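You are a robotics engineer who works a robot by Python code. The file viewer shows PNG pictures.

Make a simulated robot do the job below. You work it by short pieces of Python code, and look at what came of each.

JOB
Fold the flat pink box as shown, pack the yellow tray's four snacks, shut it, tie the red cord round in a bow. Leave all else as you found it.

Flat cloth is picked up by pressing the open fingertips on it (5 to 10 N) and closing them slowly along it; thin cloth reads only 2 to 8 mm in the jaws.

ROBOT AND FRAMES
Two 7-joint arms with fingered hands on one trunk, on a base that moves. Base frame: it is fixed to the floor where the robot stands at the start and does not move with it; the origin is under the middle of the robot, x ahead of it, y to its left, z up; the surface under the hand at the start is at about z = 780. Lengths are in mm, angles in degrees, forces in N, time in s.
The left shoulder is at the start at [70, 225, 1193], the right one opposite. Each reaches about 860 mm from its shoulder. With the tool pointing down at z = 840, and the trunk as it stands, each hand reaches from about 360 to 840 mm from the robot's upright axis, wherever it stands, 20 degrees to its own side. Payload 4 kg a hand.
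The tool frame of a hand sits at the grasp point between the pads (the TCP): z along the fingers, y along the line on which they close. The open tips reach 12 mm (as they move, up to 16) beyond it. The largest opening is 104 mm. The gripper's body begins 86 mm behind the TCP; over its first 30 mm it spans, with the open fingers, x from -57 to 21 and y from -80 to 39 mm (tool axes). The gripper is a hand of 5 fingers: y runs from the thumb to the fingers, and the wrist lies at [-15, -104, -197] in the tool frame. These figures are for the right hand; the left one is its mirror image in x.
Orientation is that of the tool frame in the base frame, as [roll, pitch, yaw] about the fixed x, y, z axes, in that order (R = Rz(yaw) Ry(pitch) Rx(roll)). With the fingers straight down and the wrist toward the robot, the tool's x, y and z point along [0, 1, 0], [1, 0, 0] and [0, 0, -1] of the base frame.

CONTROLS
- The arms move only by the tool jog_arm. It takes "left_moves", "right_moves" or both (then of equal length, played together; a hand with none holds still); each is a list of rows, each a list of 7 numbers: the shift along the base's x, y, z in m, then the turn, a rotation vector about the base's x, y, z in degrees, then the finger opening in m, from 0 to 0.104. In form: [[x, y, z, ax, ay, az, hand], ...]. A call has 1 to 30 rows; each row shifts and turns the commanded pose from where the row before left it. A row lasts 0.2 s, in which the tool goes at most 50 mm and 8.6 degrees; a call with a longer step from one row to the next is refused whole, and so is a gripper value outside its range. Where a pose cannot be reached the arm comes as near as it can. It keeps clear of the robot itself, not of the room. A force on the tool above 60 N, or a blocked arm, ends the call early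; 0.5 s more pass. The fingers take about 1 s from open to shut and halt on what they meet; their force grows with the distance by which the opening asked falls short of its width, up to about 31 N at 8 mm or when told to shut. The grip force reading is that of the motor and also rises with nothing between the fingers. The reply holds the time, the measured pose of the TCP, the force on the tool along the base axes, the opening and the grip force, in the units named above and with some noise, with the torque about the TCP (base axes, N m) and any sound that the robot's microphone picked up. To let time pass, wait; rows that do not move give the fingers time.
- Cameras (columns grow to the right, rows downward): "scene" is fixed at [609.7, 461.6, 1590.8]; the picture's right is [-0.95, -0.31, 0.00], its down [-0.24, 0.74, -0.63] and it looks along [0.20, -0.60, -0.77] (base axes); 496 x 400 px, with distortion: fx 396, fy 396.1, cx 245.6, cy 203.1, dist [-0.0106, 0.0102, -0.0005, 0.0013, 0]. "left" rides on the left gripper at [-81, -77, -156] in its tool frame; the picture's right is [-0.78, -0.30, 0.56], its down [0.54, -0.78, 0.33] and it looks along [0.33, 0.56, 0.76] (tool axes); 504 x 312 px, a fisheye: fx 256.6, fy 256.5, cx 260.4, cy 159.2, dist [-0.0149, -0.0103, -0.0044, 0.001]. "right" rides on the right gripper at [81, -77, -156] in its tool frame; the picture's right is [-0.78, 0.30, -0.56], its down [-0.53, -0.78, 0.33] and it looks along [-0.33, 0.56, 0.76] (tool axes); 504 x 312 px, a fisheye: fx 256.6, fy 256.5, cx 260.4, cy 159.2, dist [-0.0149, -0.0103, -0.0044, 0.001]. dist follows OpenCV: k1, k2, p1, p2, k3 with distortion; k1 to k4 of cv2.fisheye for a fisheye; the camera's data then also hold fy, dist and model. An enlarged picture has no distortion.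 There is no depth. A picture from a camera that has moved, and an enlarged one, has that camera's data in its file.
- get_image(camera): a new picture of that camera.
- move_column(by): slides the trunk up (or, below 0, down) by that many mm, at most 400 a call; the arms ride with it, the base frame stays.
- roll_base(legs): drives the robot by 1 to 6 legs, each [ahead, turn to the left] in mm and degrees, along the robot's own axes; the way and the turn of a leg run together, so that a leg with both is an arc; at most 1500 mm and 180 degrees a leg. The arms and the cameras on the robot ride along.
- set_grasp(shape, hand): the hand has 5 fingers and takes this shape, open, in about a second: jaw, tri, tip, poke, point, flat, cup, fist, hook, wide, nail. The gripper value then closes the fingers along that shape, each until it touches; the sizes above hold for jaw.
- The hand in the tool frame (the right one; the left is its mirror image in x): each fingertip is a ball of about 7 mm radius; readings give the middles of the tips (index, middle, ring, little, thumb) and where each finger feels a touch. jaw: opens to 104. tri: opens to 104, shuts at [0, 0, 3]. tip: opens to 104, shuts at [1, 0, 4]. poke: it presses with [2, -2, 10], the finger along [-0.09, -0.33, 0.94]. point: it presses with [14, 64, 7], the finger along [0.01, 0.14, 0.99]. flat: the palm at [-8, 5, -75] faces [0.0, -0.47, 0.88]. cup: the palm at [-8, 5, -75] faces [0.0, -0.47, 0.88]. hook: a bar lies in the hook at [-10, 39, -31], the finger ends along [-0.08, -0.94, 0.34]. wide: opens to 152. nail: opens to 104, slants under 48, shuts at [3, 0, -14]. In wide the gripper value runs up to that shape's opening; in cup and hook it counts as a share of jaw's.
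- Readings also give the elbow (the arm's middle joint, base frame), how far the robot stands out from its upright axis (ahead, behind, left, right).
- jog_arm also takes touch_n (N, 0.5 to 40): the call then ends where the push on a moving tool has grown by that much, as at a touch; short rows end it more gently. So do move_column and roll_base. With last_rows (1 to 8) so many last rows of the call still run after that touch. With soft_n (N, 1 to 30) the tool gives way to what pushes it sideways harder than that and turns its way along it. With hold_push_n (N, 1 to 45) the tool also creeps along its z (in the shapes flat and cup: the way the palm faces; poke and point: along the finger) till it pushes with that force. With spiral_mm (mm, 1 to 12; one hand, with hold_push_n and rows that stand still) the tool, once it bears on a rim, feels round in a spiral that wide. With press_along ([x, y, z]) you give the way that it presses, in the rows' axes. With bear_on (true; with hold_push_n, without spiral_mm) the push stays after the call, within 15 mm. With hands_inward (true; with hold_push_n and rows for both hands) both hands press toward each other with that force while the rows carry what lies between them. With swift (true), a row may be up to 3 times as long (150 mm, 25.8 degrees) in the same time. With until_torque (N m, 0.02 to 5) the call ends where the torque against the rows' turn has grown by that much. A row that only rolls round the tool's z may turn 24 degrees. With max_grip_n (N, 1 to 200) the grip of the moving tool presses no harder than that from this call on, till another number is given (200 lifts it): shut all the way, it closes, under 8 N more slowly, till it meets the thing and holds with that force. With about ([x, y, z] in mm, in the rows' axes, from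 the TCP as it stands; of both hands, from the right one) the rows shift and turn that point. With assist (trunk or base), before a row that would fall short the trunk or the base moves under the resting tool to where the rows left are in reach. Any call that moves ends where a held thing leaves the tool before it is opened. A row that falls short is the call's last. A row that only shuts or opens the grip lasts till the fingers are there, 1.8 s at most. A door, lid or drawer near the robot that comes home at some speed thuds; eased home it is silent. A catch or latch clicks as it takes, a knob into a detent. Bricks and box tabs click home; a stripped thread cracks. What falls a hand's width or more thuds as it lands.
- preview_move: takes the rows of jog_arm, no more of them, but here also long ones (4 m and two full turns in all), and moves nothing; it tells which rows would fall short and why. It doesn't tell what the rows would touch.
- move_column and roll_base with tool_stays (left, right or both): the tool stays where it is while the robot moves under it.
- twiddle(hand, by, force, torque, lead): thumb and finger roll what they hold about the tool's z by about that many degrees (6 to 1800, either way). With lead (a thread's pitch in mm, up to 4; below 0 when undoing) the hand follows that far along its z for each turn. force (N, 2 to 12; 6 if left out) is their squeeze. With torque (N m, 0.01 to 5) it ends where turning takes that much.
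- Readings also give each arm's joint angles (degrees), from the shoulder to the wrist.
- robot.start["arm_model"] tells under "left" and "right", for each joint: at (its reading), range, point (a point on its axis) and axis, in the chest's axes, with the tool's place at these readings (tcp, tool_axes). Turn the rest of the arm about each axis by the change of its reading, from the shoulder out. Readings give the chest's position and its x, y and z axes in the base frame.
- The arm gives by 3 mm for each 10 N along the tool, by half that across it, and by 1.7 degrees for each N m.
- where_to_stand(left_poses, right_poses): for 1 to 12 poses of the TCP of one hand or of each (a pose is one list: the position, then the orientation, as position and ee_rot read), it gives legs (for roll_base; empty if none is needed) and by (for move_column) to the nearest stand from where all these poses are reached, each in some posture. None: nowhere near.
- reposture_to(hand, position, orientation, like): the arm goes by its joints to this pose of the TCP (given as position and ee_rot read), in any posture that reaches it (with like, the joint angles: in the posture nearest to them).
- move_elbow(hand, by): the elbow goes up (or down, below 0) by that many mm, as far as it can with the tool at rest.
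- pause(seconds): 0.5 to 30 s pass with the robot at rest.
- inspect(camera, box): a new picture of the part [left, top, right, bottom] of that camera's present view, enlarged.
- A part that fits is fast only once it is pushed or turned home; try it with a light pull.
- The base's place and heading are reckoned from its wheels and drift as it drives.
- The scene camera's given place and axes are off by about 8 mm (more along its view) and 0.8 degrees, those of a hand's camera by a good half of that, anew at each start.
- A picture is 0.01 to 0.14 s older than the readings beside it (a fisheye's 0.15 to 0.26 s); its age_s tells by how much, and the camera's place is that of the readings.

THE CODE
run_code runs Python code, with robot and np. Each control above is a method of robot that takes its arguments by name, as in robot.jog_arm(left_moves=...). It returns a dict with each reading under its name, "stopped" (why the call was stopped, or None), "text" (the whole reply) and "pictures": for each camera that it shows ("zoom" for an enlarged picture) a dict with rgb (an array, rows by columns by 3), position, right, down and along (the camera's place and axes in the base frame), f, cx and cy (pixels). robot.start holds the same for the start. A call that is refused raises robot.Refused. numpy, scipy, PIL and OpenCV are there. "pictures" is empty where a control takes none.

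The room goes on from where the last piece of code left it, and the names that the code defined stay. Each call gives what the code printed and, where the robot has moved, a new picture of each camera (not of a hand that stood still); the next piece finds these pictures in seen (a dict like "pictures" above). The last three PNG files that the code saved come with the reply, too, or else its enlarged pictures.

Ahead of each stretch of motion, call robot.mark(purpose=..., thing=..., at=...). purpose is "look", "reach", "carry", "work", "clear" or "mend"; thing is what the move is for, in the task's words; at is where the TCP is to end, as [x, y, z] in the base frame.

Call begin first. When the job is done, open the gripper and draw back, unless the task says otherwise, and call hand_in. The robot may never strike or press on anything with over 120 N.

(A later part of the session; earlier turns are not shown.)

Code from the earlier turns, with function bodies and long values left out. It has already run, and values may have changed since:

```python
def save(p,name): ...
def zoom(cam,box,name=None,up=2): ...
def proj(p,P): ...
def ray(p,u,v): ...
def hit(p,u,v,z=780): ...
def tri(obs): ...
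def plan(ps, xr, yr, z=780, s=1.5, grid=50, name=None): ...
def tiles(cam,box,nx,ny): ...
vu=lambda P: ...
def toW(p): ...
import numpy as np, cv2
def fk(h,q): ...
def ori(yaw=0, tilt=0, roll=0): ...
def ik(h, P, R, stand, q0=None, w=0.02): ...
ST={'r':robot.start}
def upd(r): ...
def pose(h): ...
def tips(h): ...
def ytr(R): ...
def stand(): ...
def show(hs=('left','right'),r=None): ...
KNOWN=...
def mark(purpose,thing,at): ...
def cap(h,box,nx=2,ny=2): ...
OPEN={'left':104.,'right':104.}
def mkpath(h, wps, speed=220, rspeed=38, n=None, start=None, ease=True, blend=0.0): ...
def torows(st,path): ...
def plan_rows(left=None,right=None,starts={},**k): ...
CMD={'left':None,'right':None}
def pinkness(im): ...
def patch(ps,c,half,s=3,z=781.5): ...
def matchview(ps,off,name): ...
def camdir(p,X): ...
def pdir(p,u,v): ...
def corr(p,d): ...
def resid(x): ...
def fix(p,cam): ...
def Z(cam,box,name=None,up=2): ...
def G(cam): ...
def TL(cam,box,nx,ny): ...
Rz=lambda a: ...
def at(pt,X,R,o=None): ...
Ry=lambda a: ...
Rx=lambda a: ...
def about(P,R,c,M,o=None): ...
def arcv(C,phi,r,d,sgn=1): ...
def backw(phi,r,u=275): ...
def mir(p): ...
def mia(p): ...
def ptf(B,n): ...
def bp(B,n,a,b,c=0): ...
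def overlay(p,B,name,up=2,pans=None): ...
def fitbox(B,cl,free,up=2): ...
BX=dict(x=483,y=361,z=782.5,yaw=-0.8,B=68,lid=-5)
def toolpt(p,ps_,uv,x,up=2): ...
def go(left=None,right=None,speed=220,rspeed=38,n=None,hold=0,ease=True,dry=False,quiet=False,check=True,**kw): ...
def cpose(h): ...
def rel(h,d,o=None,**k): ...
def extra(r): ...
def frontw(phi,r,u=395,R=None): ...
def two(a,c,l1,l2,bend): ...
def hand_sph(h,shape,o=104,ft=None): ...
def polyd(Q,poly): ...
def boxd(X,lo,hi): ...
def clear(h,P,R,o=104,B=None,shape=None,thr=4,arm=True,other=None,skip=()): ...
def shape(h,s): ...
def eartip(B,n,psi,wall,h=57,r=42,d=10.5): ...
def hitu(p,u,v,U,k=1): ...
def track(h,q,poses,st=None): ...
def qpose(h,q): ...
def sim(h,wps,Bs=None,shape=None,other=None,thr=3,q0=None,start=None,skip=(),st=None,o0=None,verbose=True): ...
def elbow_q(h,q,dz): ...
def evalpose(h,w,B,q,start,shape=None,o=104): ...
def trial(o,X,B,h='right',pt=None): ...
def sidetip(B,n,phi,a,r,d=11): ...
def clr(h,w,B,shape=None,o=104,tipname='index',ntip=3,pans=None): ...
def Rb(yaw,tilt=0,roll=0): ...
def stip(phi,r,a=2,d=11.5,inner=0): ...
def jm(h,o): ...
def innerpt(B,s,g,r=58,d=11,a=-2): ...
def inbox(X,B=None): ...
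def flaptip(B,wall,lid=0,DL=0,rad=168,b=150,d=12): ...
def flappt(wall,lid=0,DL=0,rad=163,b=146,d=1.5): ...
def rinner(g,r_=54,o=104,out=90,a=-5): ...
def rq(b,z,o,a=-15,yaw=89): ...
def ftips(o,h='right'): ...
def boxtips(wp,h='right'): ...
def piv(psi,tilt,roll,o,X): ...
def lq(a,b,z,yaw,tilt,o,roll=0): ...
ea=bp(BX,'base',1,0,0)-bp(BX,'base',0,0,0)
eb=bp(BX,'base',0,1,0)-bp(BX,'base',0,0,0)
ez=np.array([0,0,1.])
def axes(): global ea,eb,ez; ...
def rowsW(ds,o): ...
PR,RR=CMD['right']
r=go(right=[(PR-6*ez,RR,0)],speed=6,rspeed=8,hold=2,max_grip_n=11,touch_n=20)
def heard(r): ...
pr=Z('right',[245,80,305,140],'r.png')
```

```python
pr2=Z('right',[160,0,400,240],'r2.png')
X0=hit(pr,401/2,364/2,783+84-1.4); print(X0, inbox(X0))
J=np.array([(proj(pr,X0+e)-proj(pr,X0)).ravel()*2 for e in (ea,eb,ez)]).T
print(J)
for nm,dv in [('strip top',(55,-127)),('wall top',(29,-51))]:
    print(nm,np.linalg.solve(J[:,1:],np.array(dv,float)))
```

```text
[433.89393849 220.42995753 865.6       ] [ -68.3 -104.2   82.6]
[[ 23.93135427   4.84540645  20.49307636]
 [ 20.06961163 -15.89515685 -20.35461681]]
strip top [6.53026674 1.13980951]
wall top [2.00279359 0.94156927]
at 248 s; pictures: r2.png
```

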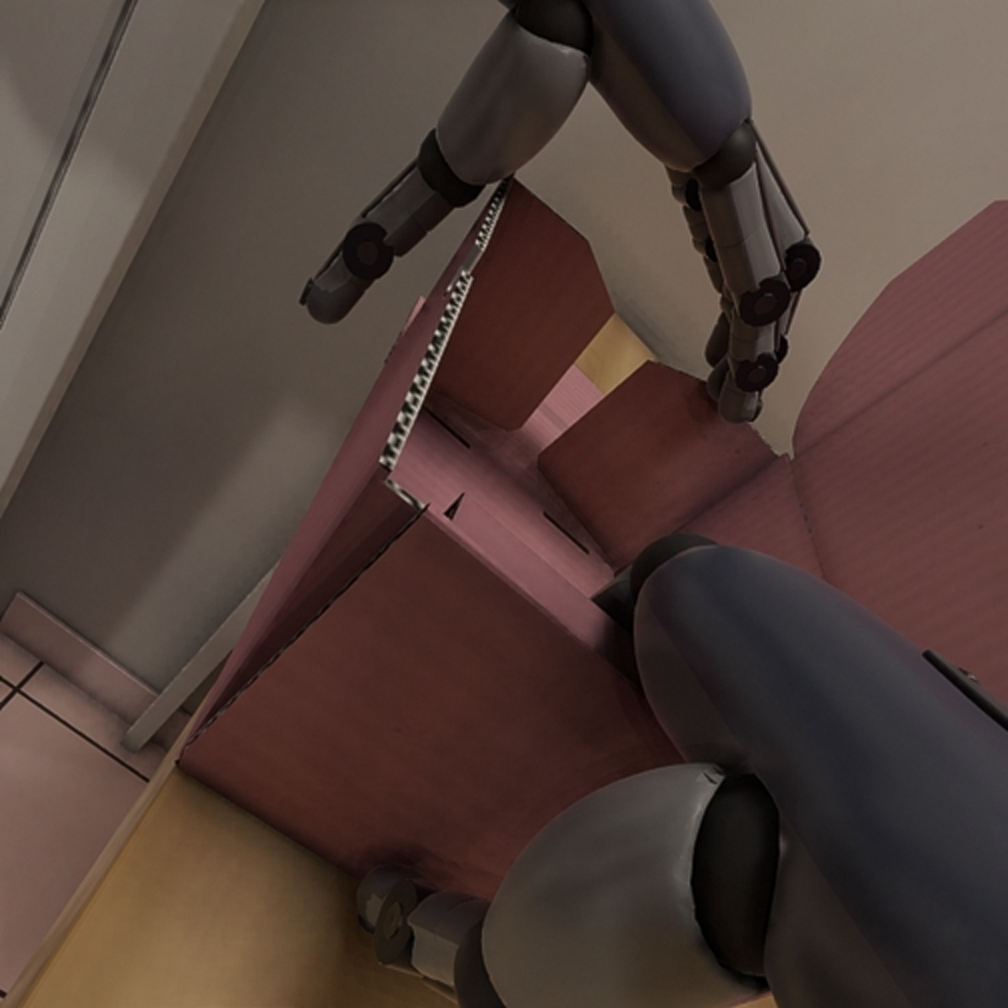

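```python
PR,RR=pose('right')
mark('work','front wall upright',pose('left')[0])
go(right=[(PR+4*ez,ori(95.4,11,0),0)],speed=20,max_grip_n=4,hold=1)
PL,RL=pose('left'); fc=PL+RL@np.array([11,75.4,-5.8]); print(inbox(fc))
OPEN['left']=134
wps=[at([11,67,-0.5],fc+0.5*ez,ori(16.6,20),121),at([11,60.5,3.3],fc+1.5*ez,ori(16.6,15),106)]
r=go(left=wps,speed=14,rspeed=7,hold=2,hold_push_n=6)
print([np.round(inbox(t),1) for t in tips('left')])
pr2=Z('right',[160,0,400,240],'r2.png')
pz3=Z('scene',[300,240,390,330],'z3.png')
```

```text
>>  left_touch: [-, [15.1, 78.5, 0.0], -, -, -] | right_touch: [[5.9, 4.0, 2.2], -, -, [-49.2, 15.6, -68.1], [-0.2, -5.1, 3.3]]
R [488.4 230.9 797.9] ytr [95.3 11.   0.1] F [-0.6 -2.3  0.6] w 10.9 g 3.9 el [ 402 -191  916] q [  29   16  -52   98 -126   60  151]
[ 37.1 115.5  82.3]
  >>  left_touch: [-, [15.2, 67.8, 8.1], -, -, [-0.8, -46.6, 4.3]] | right_touch: [[5.5, 5.3, 2.2], [-10.4, 5.3, 1.3], -, [-48.4, 15.9, -69.2], [-1.1, -4.5, 4.7]] | Lmean [-3.05  0.02  9.35] | Rmean [0.49 0.16 0.37]
L [469.2 424.1 849.5] ytr [16.8 16.2  0.2] F [-2.4 -1.   8.8] w 99.3 g 2.2 el [ 23 426 908] q [-11  31  -4 130   9 -63  26]
[array([33.9, 99.5, 74.1]), array([ 44.3, 119.1,  84.1]), array([ 27.8, 130.8,  81. ]), array([ 20.9, 145.5,  95.6]), array([-62.4,  86.8,  48.7])]
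at 254 s; pictures: scene, right, left, r2.png, z3.png
```

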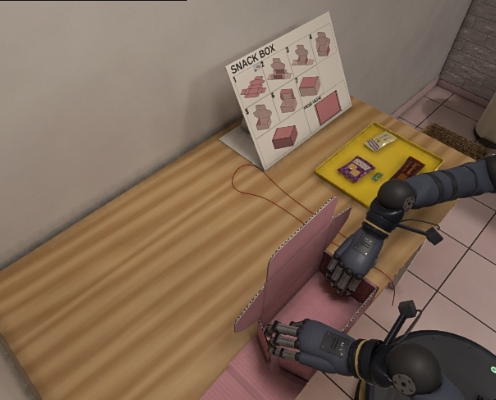

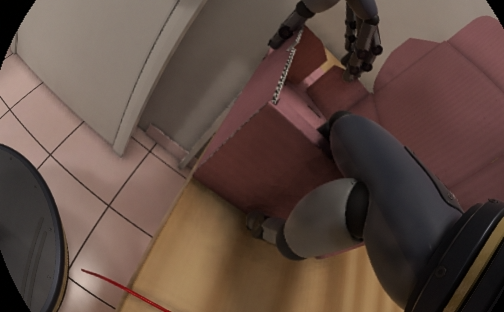

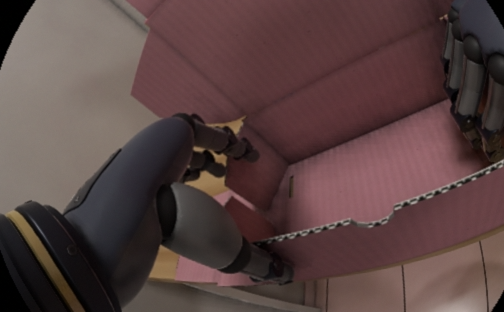

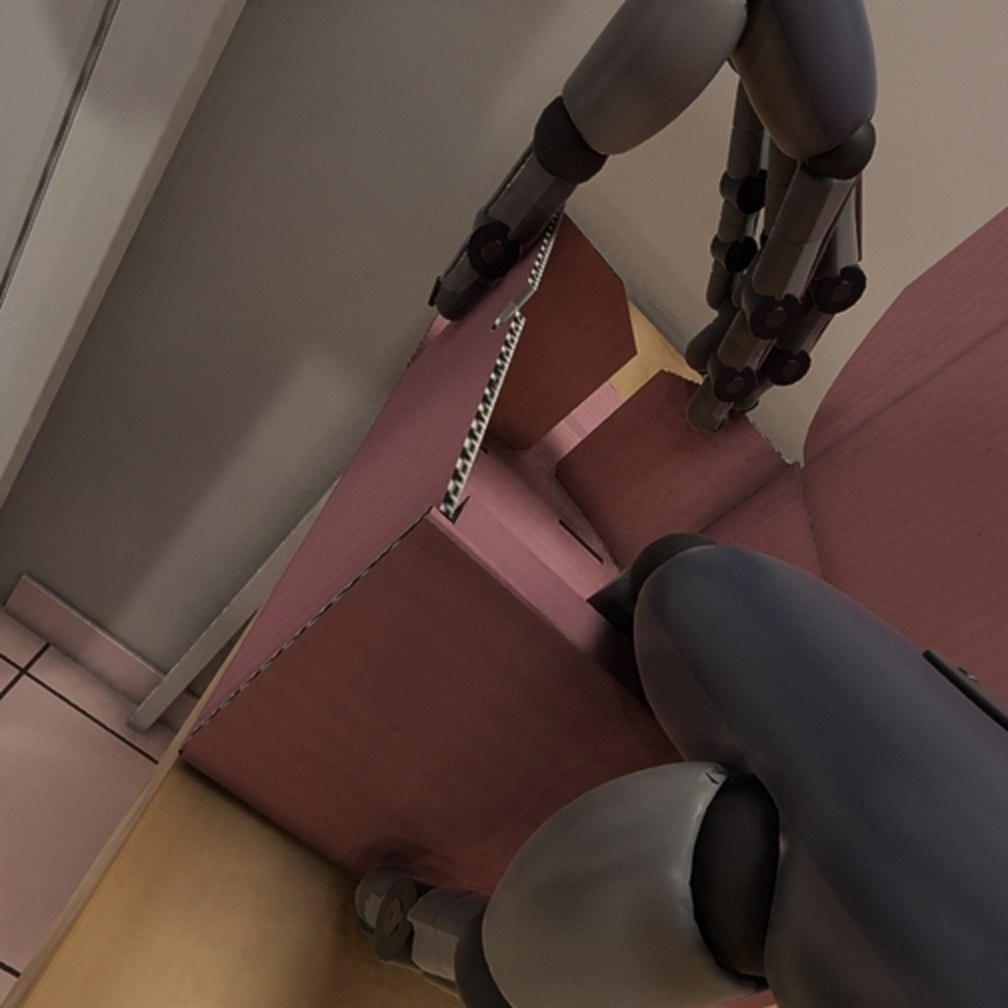

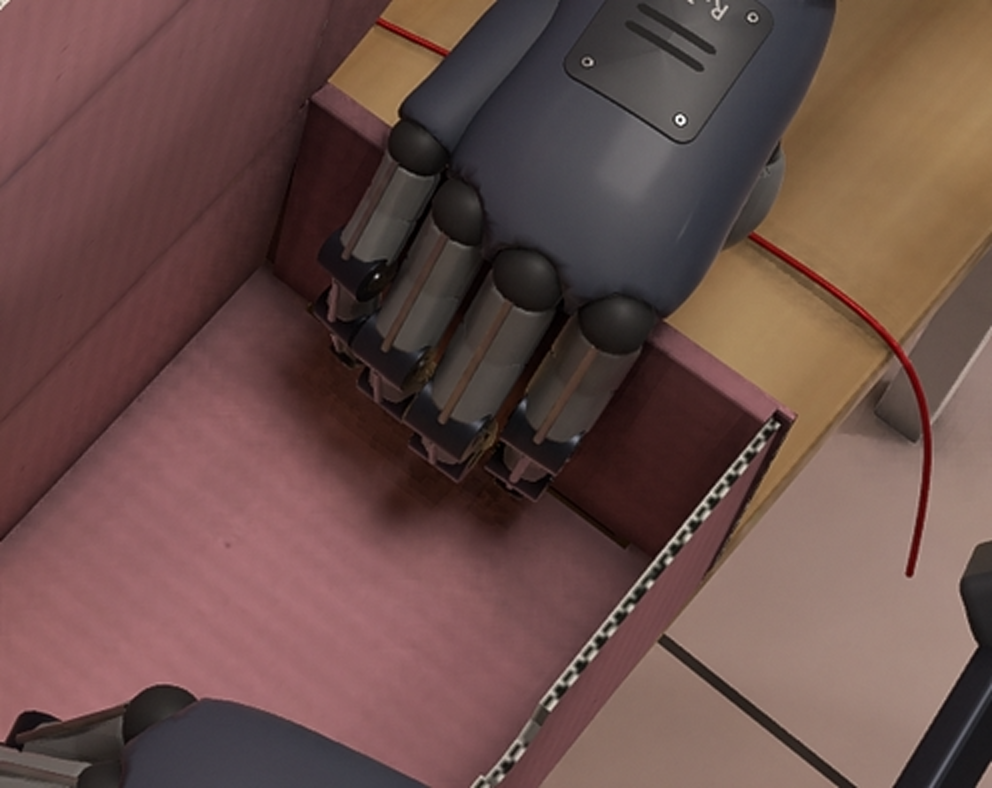

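```python
PR,RR=pose('right')
mark('work','right inner wall tabs',PR-4*ez)
r=go(right=[(PR-13*ez,ori(93,11,0),0)],speed=8,hold=1,max_grip_n=9,touch_n=32)
print([np.round(inbox(t),1) for t in tips('right')])
pr=Z('right',[245,80,305,140],'r.png')
pzf=Z('scene',[345,280,385,310],'z.png')
```

```text
>> stopped in row 6 (left hand): the held thing left the tool; the commanded pose is now the measured one left_touch: [-, [13.4, 66.0, 11.1], -, -, -] | right_touch: [[6.6, 5.2, 1.7], [-10.2, 3.8, 3.5], -, [-47.8, 15.7, -69.7], [0.2, -5.0, 3.5]]
R [487.6 232.6 795. ] ytr [94.7 11.  -0.4] F [-0.3 -0.9  2.4] w 9.8 g 8.8 el [ 400 -192  913] q [  28   16  -53   99 -127   59  152]
[array([-19.4, -86.7,  10.9]), array([ -2.4, -86.9,  10.3]), array([ 13.1, -87. ,  14.1]), array([ 29.5, -81. ,  27.8]), array([ -14.2, -105.7,    8.5])]
at 256 s; pictures: scene, left, r.png, z.png
```

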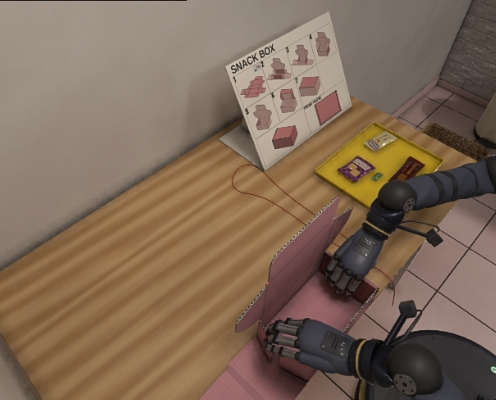

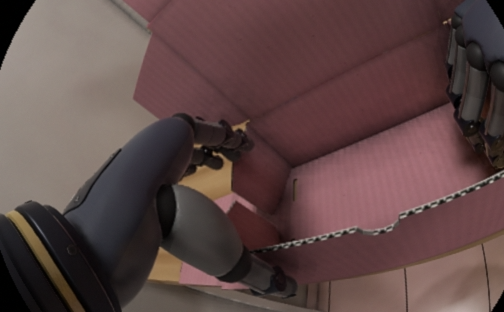

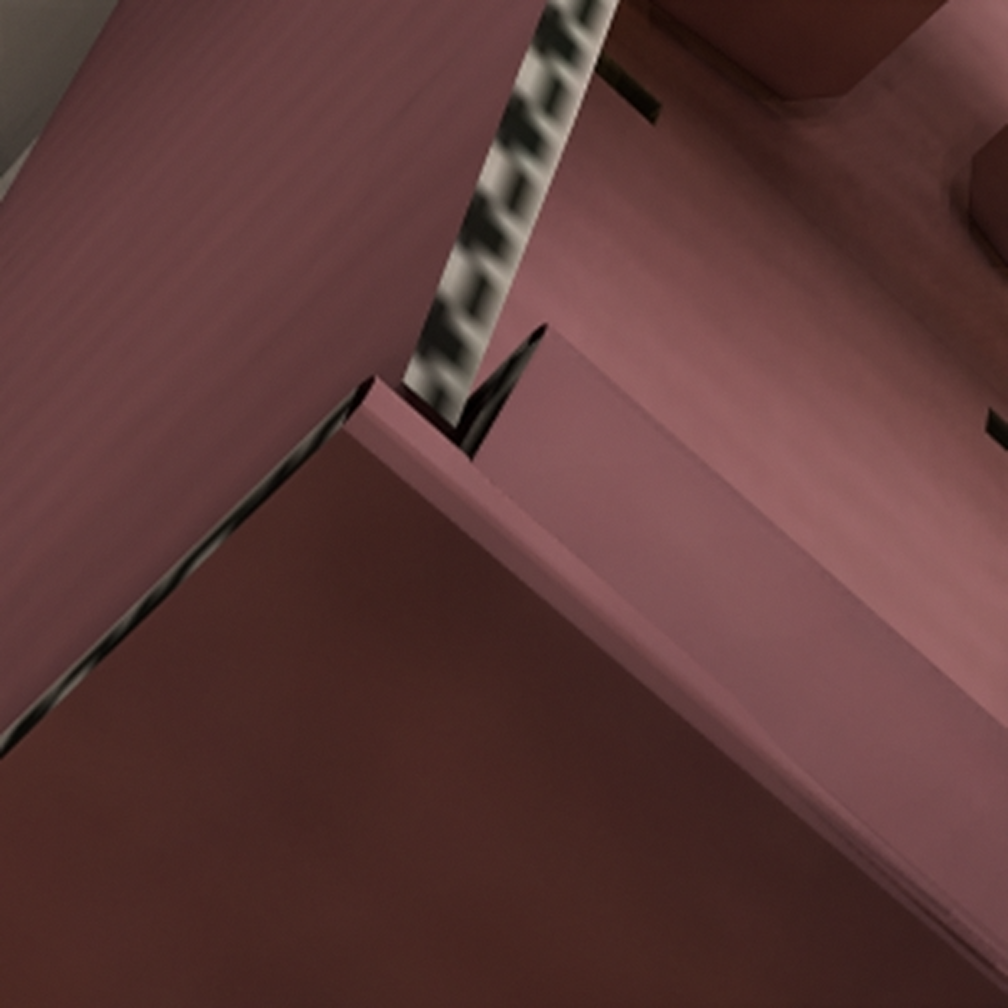

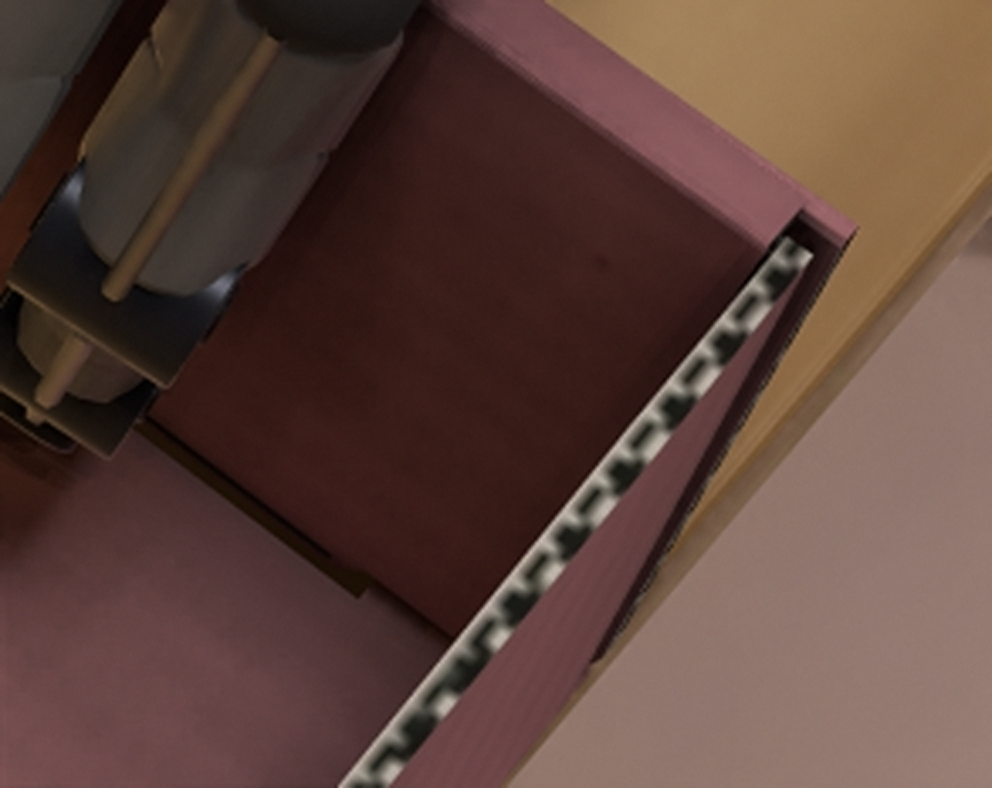

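```python
PR,RR=pose('right')
r=go(right=[(PR-13*ez,RR,0)],speed=8,hold=1,max_grip_n=9,touch_n=32)
print([np.round(inbox(t),1) for t in tips('right')])
pr=Z('right',[245,80,305,140],'r.png')
pzf=Z('scene',[345,280,385,310],'z.png')
```

```text
>>  right_touch: [[7.1, 3.9, 2.5], [-9.4, 4.3, 1.9], -, [-47.1, 16.1, -70.9], [1.7, -8.4, 6.3]]
R [489.9 231.1 793.3] ytr [94.8 11.3 -0.9] F [-2.2 -5.7 20.5] w 11.1 g 9.0 el [ 399 -190  916] q [  28   16  -52   98 -127   58  151]
[array([-17.3, -88.4,   9.2]), array([ -0.6, -88.4,   9.7]), array([ 15.2, -88.6,  12.7]), array([ 31.6, -84.2,  26.8]), array([ -12.5, -108.2,    7.7])]
at 259 s; pictures: scene, r.png, z.png
```

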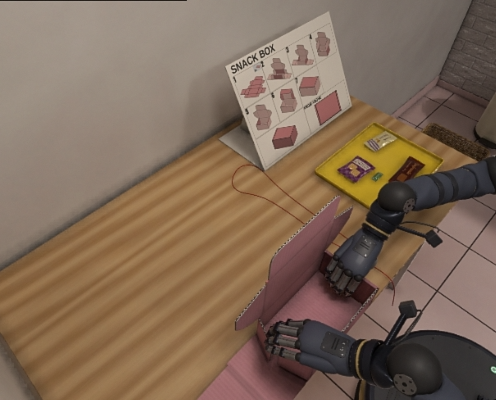

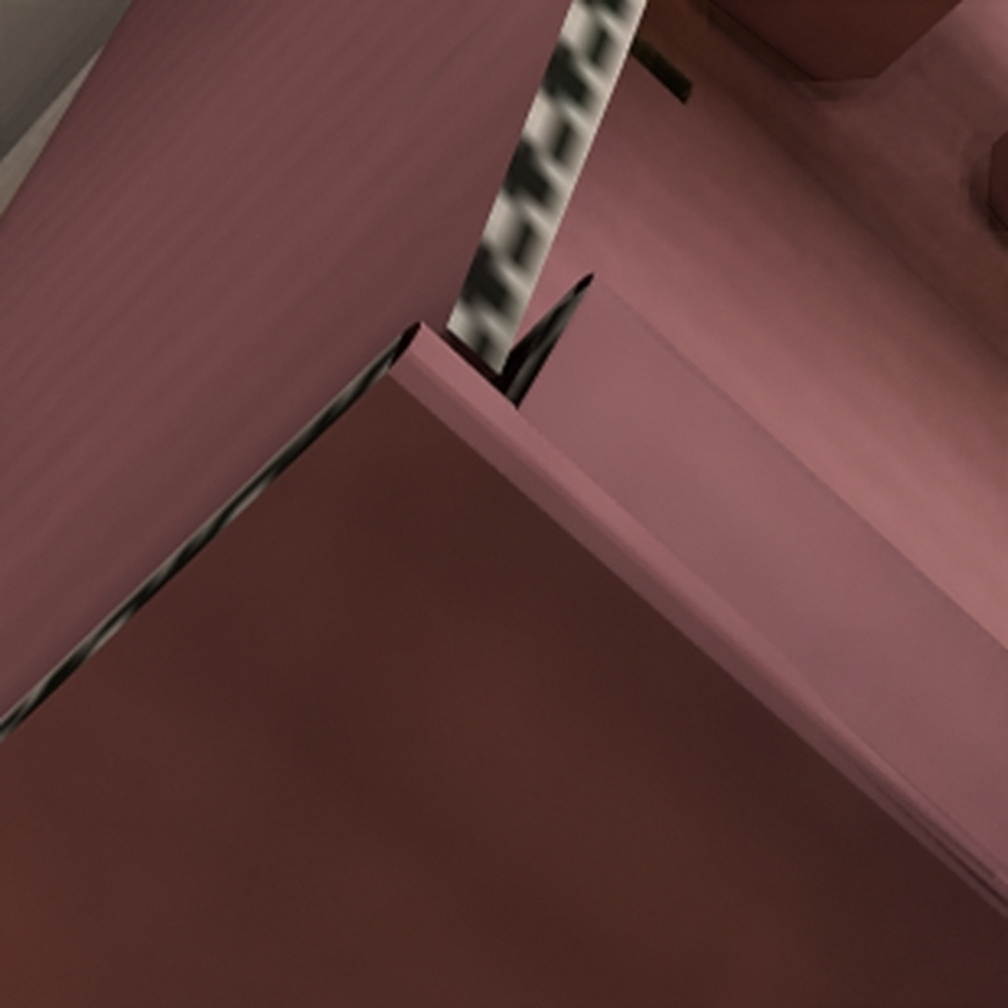

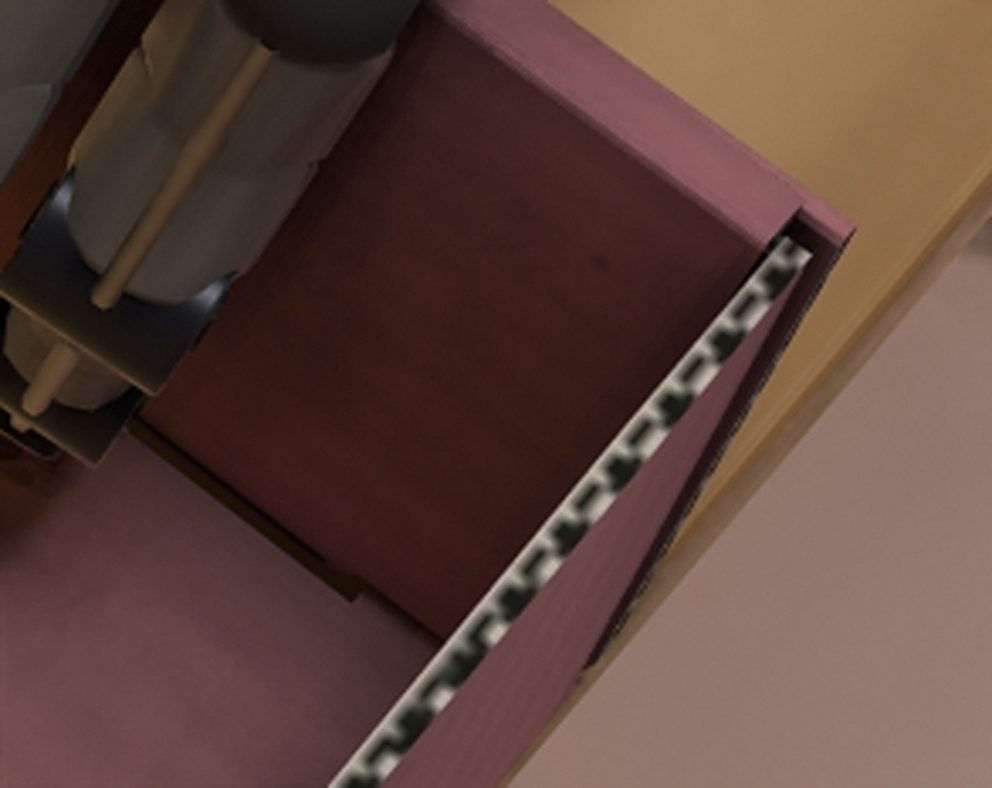

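```python
PR,RR=pose('right')
cpt=np.array([-47.5,16,-70.]); cp=PR+RR@cpt; print(inbox(cp))
w0=at(cpt,cp+2.5*ez,ori(93.5,11,0),0)
w1=at(cpt,cp+2.5*ez-6*ea,ori(92.5,10,8),0)
sim('right',[w0,w1],BX,'jaw',o0=10)
go(right=[w0,w1],speed=16,rspeed=10,max_grip_n=4)
w2=at(cpt,cp-17*ez-6*ea,ori(92.5,10,8),0)
r=go(right=[w2],speed=10,hold=1,max_grip_n=8,touch_n=34)
print([np.round(inbox(t),1) for t in tips('right')], r['right_moment'])
pr=Z('right',[225,80,305,160],'r.png')
pzf=Z('scene',[345,280,385,310],'z.png')
```

```text
[ 34.8 -97.1  82.8]
  0 [489 232 797] q [  29   16  -52   98 -127   59  153] el [ 397 -191  916]  thumb-base 2, thumb-FR -8, thumb-SR -8, little-TR 3, palm-TR -2, index-IR -9, middle-IR -10, ring-IR -10, little-IR -10, palm-IR -3
  1 [473 230 804] q [  29   15  -51   98 -123   64  157] el [ 399 -185  916]  thumb-FR -8, thumb-SR -8, little-TR 3, palm-TR -2, index-IR -10, middle-IR -10, ring-IR -10, little-IR -10, palm-IR -3
  >>  right_touch: [[8.1, 6.1, 3.2], [-10.5, 4.2, 2.9], -, -, [-0.1, -4.6, 1.9]]
R [474.9 229.6 803.9] ytr [92.6  9.8  8.2] F [-0.7 -0.4 -0.8] w 11.2 g 4.0 el [ 401 -187  917] q [  29   15  -51   98 -122   64  157]
  >>  right_touch: [[7.1, 5.6, 3.6], [-10.5, 4.6, 2.0], -, -, [0.9, -3.1, 2.9]]
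R [473.1 232.  794.9] ytr [92.6 10.5  5.6] F [-4.4 -1.  16.6] w 8.9 g 7.8 el [ 393 -189  910] q [  27   15  -51   98 -125   61  156]
[array([-33.8, -84.8,  10.6]), array([-16.9, -86.7,  10.3]), array([ -0.9, -87.3,  11.1]), array([ 16.7, -86.4,  22.3]), array([ -30.5, -105. ,    8.7])] [-0.65, -1.0, -0.06]
at 264 s; pictures: scene, right, r.png, z.png
```

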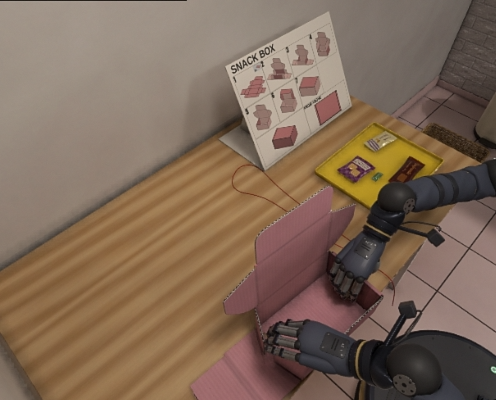

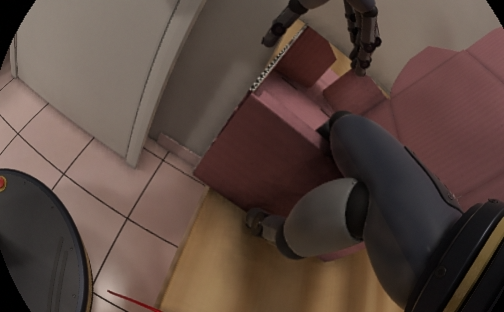

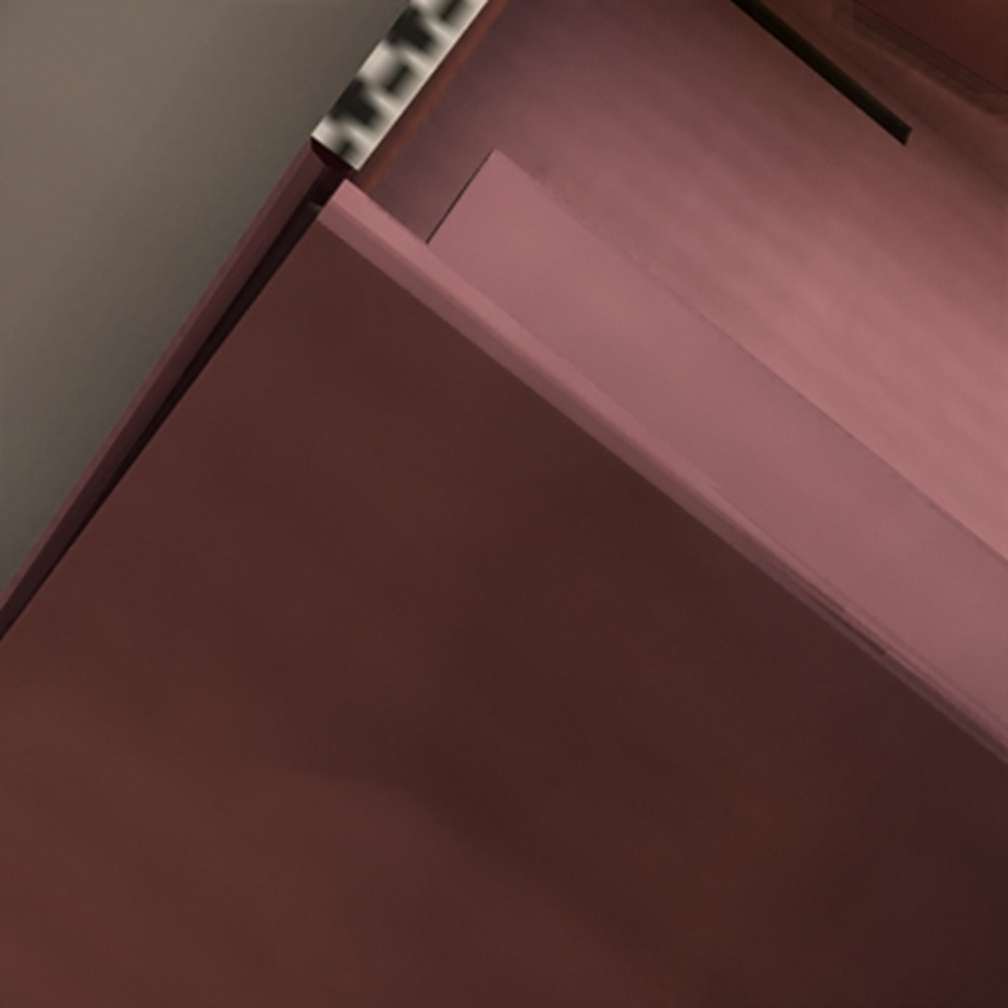

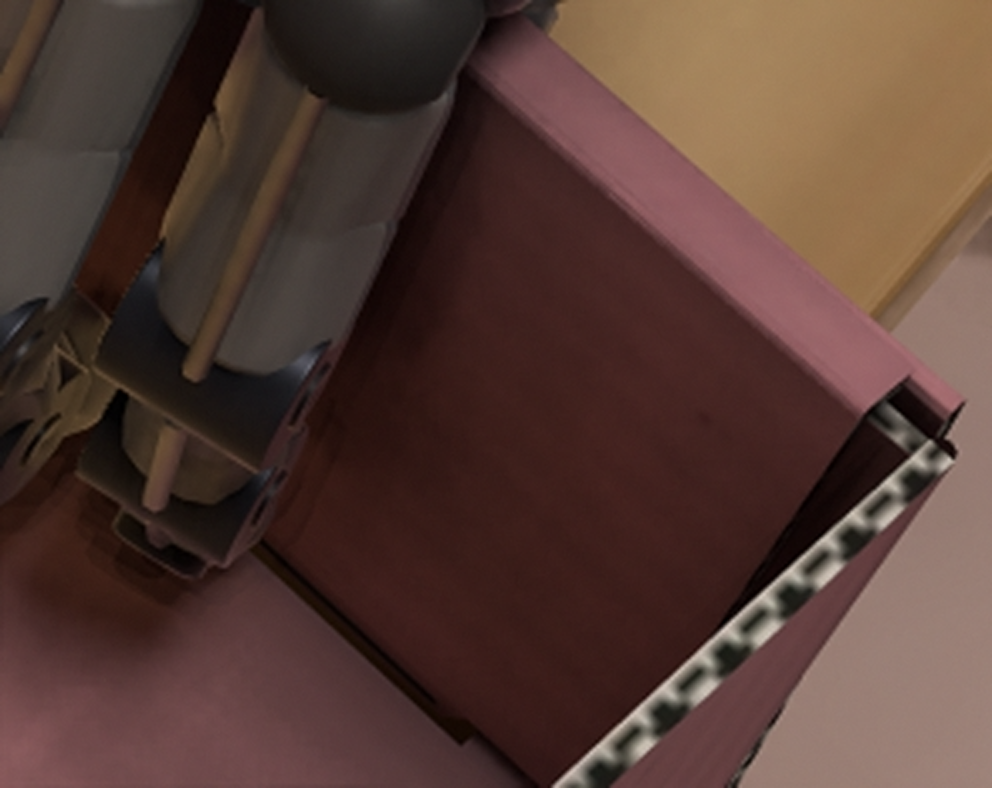

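```python
show()
pr2=Z('right',[160,0,400,240],'r2.png')
pz3=Z('scene',[300,240,390,330],'z3.png')
plz=Z('left',[220,60,420,290],'l.png')
print(ST['r']['left_touch'])
```

```text
L [468.9 424.1 848.6] ytr [17.  16.2  0.2] F [-0.4  0.8  0.2] w 107.1 g 0.2 el [ 24 426 912] q [-11  31  -4 130   9 -63  26]
R [473.1 232.  794.9] ytr [92.6 10.5  5.6] F [-4.4 -1.  16.6] w 8.9 g 7.8 el [ 393 -189  910] q [  27   15  -51   98 -125   61  156]
[None, [13.4, 66.0, 11.1], None, None, None]
at 264 s; pictures: r2.png, z3.png, l.png
```

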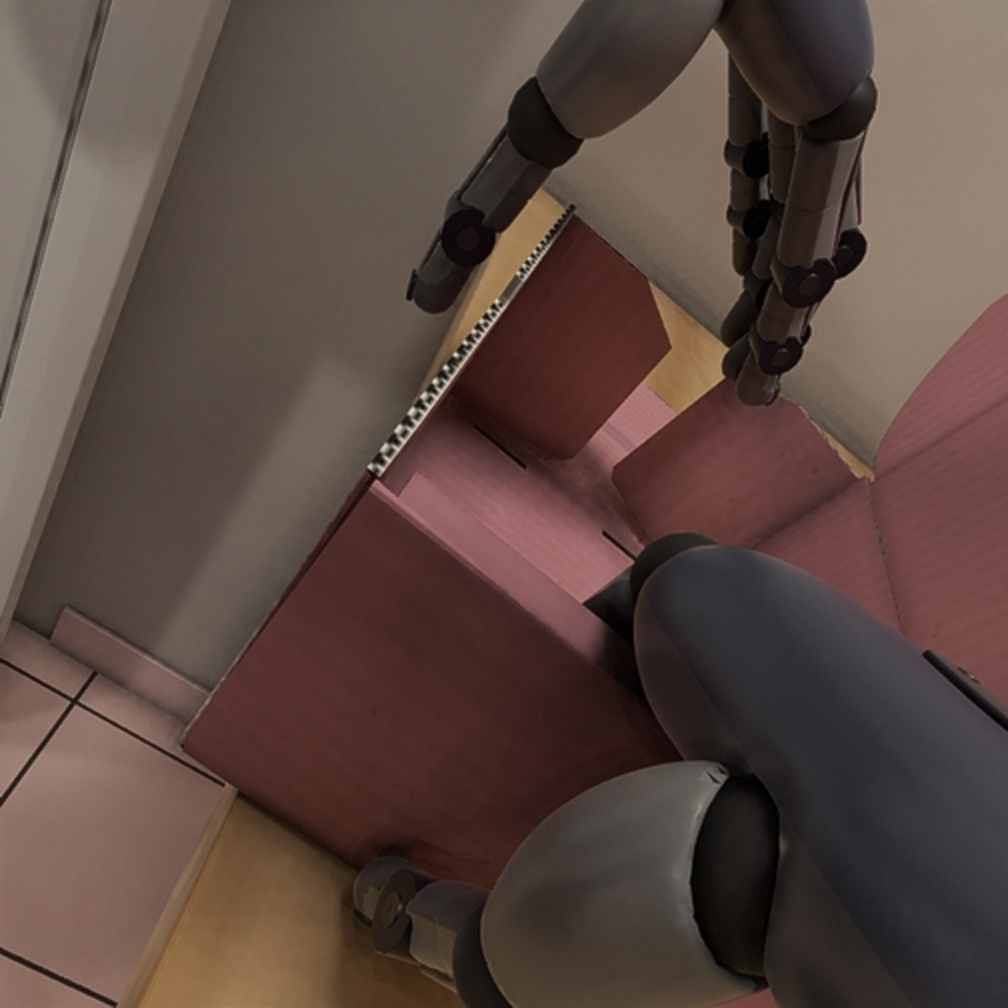

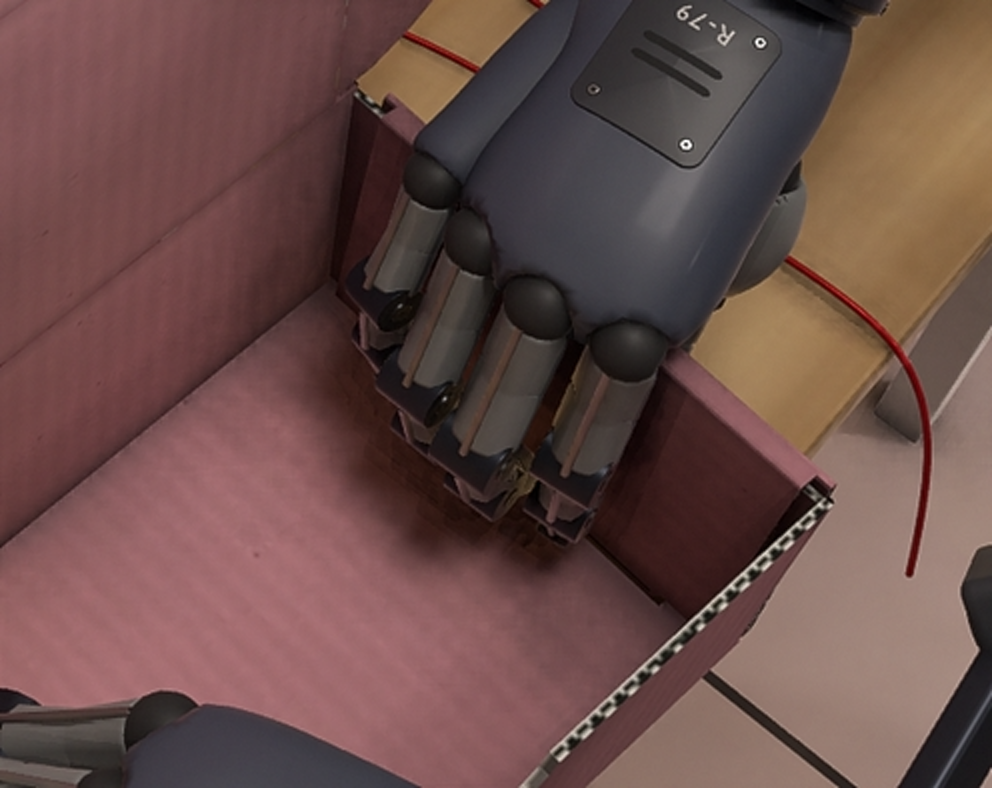

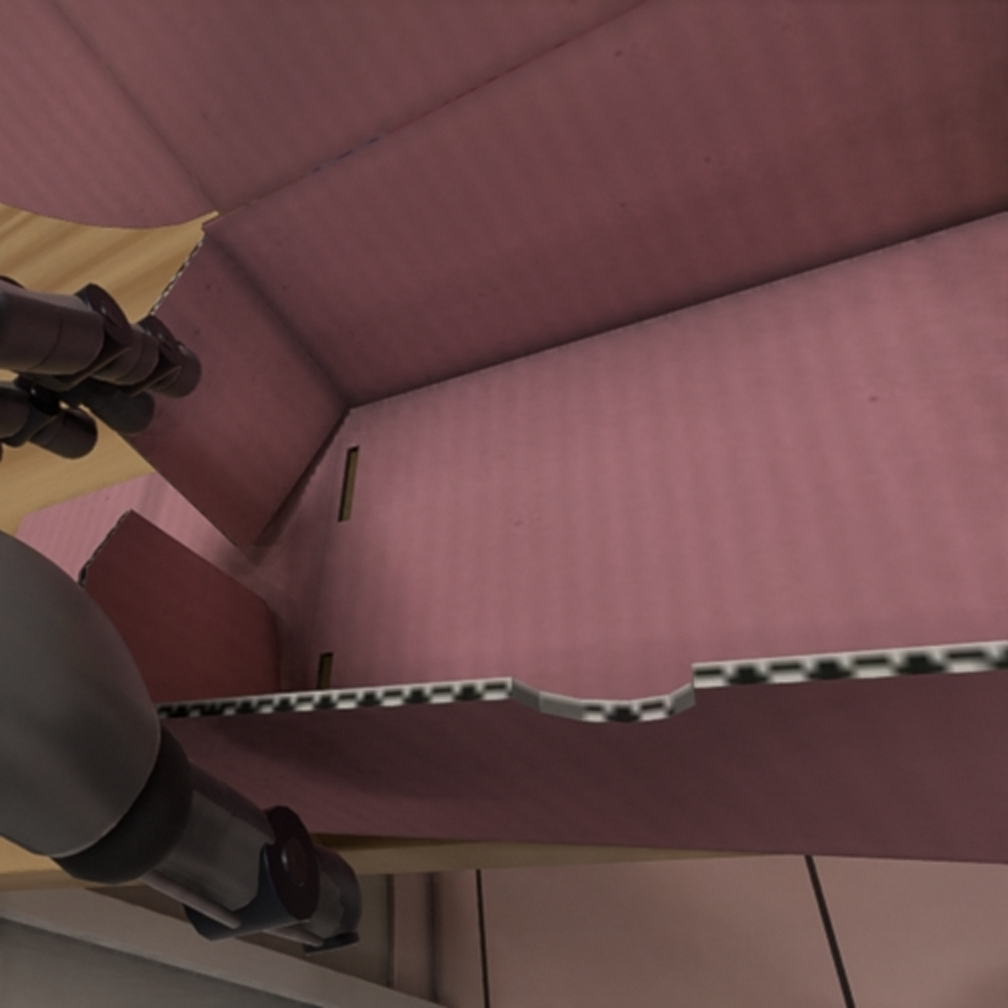

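```python
B2=dict(BX); B2.update(yaw=-7,F=89,B=85,SR=90,IR=180,TR=-20)
cl=[(pr2,(500,447),'base',(-35.3,102)),(pr2,(868,478),'B',(150.5,105.3)),(pr2,(575,208),'F',(-150.5,105.3)),
    (pr2,(378,470),'F',(-150.5,-105.3)),(pz3,(826,497),'F',(-150.5,-105.3)),(pz3,(357,92),'B',(150.5,-105.3)),(plz,(348,483),'base',(35.3,102)),(plz,(352,408),'base',(67.5,105.3)),(plz,(205,225),'B',(150.5,105.3)),
    (plz,(130,512),'FL',(-131,167.5))]
fitbox(B2,cl,['x','y','yaw','F','B','FL']); BX.update(B2); axes()
overlay(plz,BX,'l.png'); overlay(pr2,BX,'r2.png')
print(np.round(inbox(pose('right')[0]),1),[np.round(inbox(t),1) for t in tips('right')])
print([np.round(inbox(t),1) for t in tips('left')])
PR,RR=pose('right'); cpt=np.array([-55,12,-70.]); cp=PR+RR@cpt; print(inbox(cp))
sim('right',[at(cpt,cp,ori(90,13,12),0)],BX,'jaw',o0=10,thr=12)
```

```text
{'x': 494.1, 'y': 336.1, 'yaw': -5.6, 'F': 90.7, 'B': 83.8, 'FL': 74.6} res [0.9 0.8 1.  1.1 0.2 2.9 0.7 1.8 2.3 1.2]
[ -10.7 -105.7   11.9] [array([-18.3, -95.4,  10.6]), array([ -1.4, -94.1,  10.3]), array([ 14.4, -91.6,  11.1]), array([ 31.6, -87.4,  22.3]), array([ -11.2, -114.6,    8.7])]
[array([ 22.2, 101.5,  80. ]), array([ 15.9, 117.7,  78.5]), array([  9.4, 133.2,  83.8]), array([ -4.6, 143.9, 101.2]), array([-87.8,  62.6,  47.4])]
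[ 50.5 -97.8  77.2]
  0 [466 238 802] q [  26   14  -49   97 -121   61  158] el [ 386 -185  909]  index-table 10, middle-table 8, ring-table 9, thumb-table 6, index-base 7, middle-base 5, ring-base 6, thumb-base 4, index-FR 7, middle-FR 9, thumb-FR -7, ring-BR 11, little-BR 8, palm-BR 2, cuff-DR 6, index-SR 7, middle-SR 9, ring-SR 11, little-SR 8, thumb-SR -7, palm-SR -0, index-TR 3, middle-TR 12, ring-TR 10, little-TR 1, palm-TR -7, index-IR -2, middle-IR -0, ring-IR 1, little-IR -1, thumb-IR -2, palm-IR -4
at 264 s; pictures: l.png, r2.png
```

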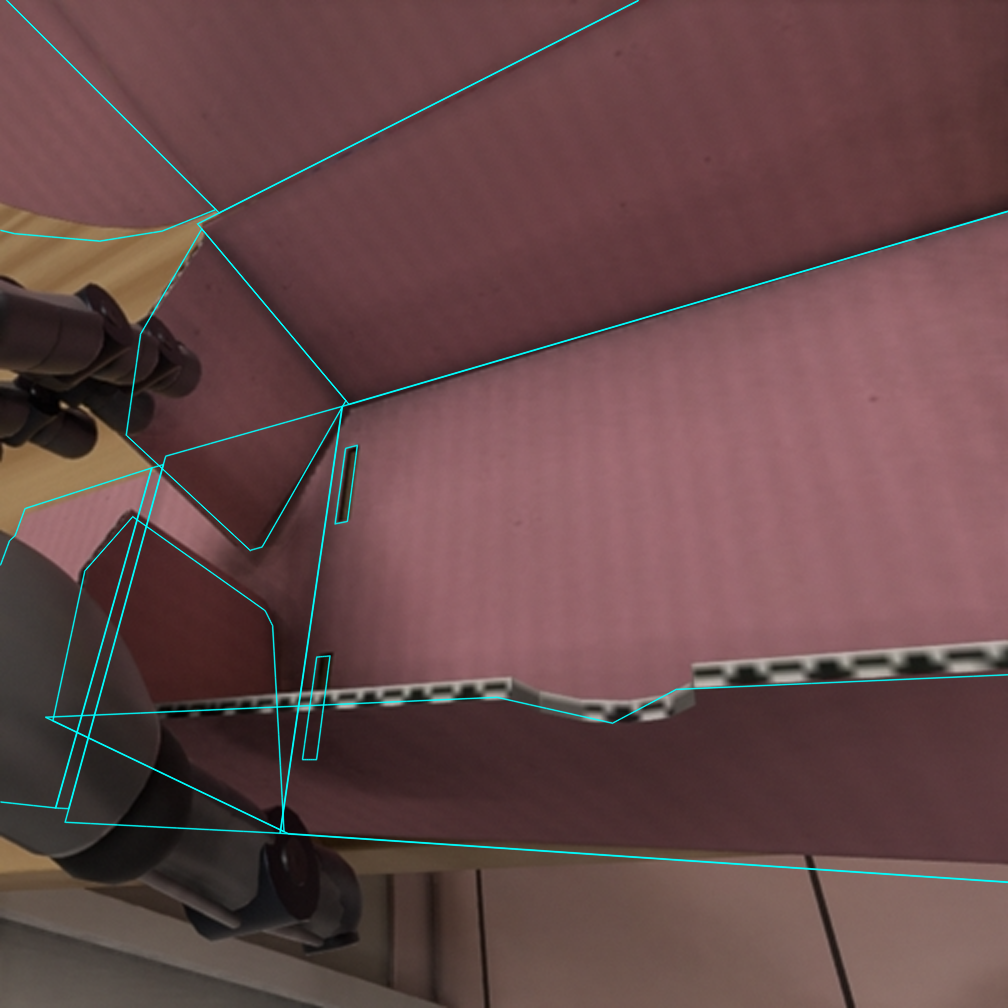

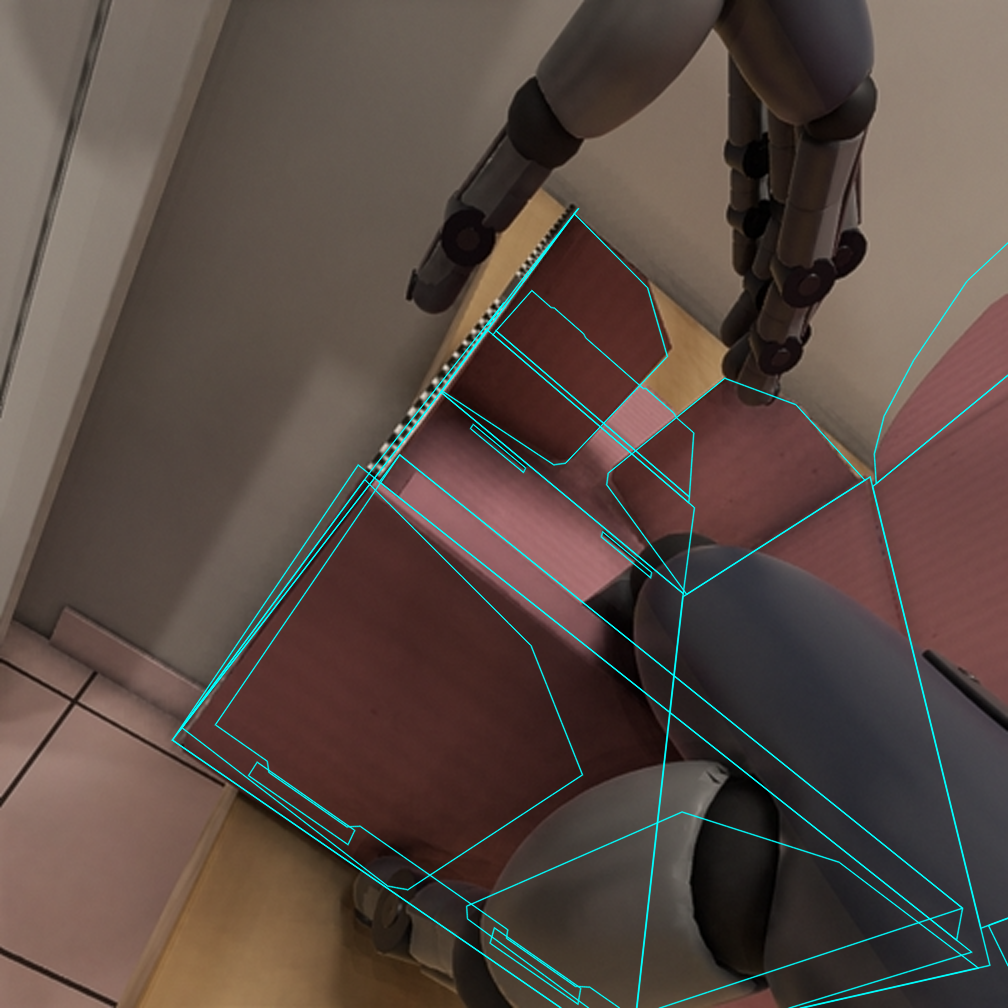

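```python
PR,RR=CMD['right']; cpc=PR+RR@cpt
wr=at(cpt,cpc+2*ez-2*ea,ori(87,13,13),0)
RL=Rb(12,13); OPEN['left']=107
w1=at([11,64,1],bp(BX,'base',24,119,92),ori(13,15),116)
w2=at([11,75,-7.5],bp(BX,'base',51,114.5,92.5),RL,142)
mark('mend','back wall upright',w2[0])
go(left=[w1,w2],right=[wr],speed=30,rspeed=10,max_grip_n=4,hold=1)
print([np.round(inbox(t),1) for t in tips('left')]); print([np.round(inbox(t),1) for t in tips('right')])
plz=Z('left',[180,90,340,250],'l.png')
pr2=Z('right',[160,0,400,240],'r2.png')
```

```text
>>  right_touch: [[7.1, 6.1, 2.1], -, -, -, [-0.1, -5.4, 4.7]]
L [485.7 425.6 851.6] ytr [ 6.4 13.1  0.1] F [ 0.1 -0.2  0.1] w 142.5 g 0.1 el [ 44 466 937] q [ -5  39  -6 125  25 -61  19]
R [468.  242.6 800.1] ytr [87.1 13.4 11.1] F [ 0.4  0.3 11.7] w 7.9 g 3.7 el [ 381 -183  905] q [  25   14  -49   99 -126   59  161]
[array([56.2, 97.4, 96. ]), array([ 53.2, 114.6,  95.7]), array([ 48.7, 130.8,  99.4]), array([ 34.6, 144.1, 114.9]), array([-94.8,  71.2,  59.4])]
[array([-23.4, -84.6,  16.9]), array([ -6.7, -84. ,  13.5]), array([  9.4, -84.1,  14.2]), array([ 26.6, -83.9,  23.2]), array([ -17.9, -106. ,   12.7])]
at 266 s; pictures: scene, right, left, l.png, r2.png
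```

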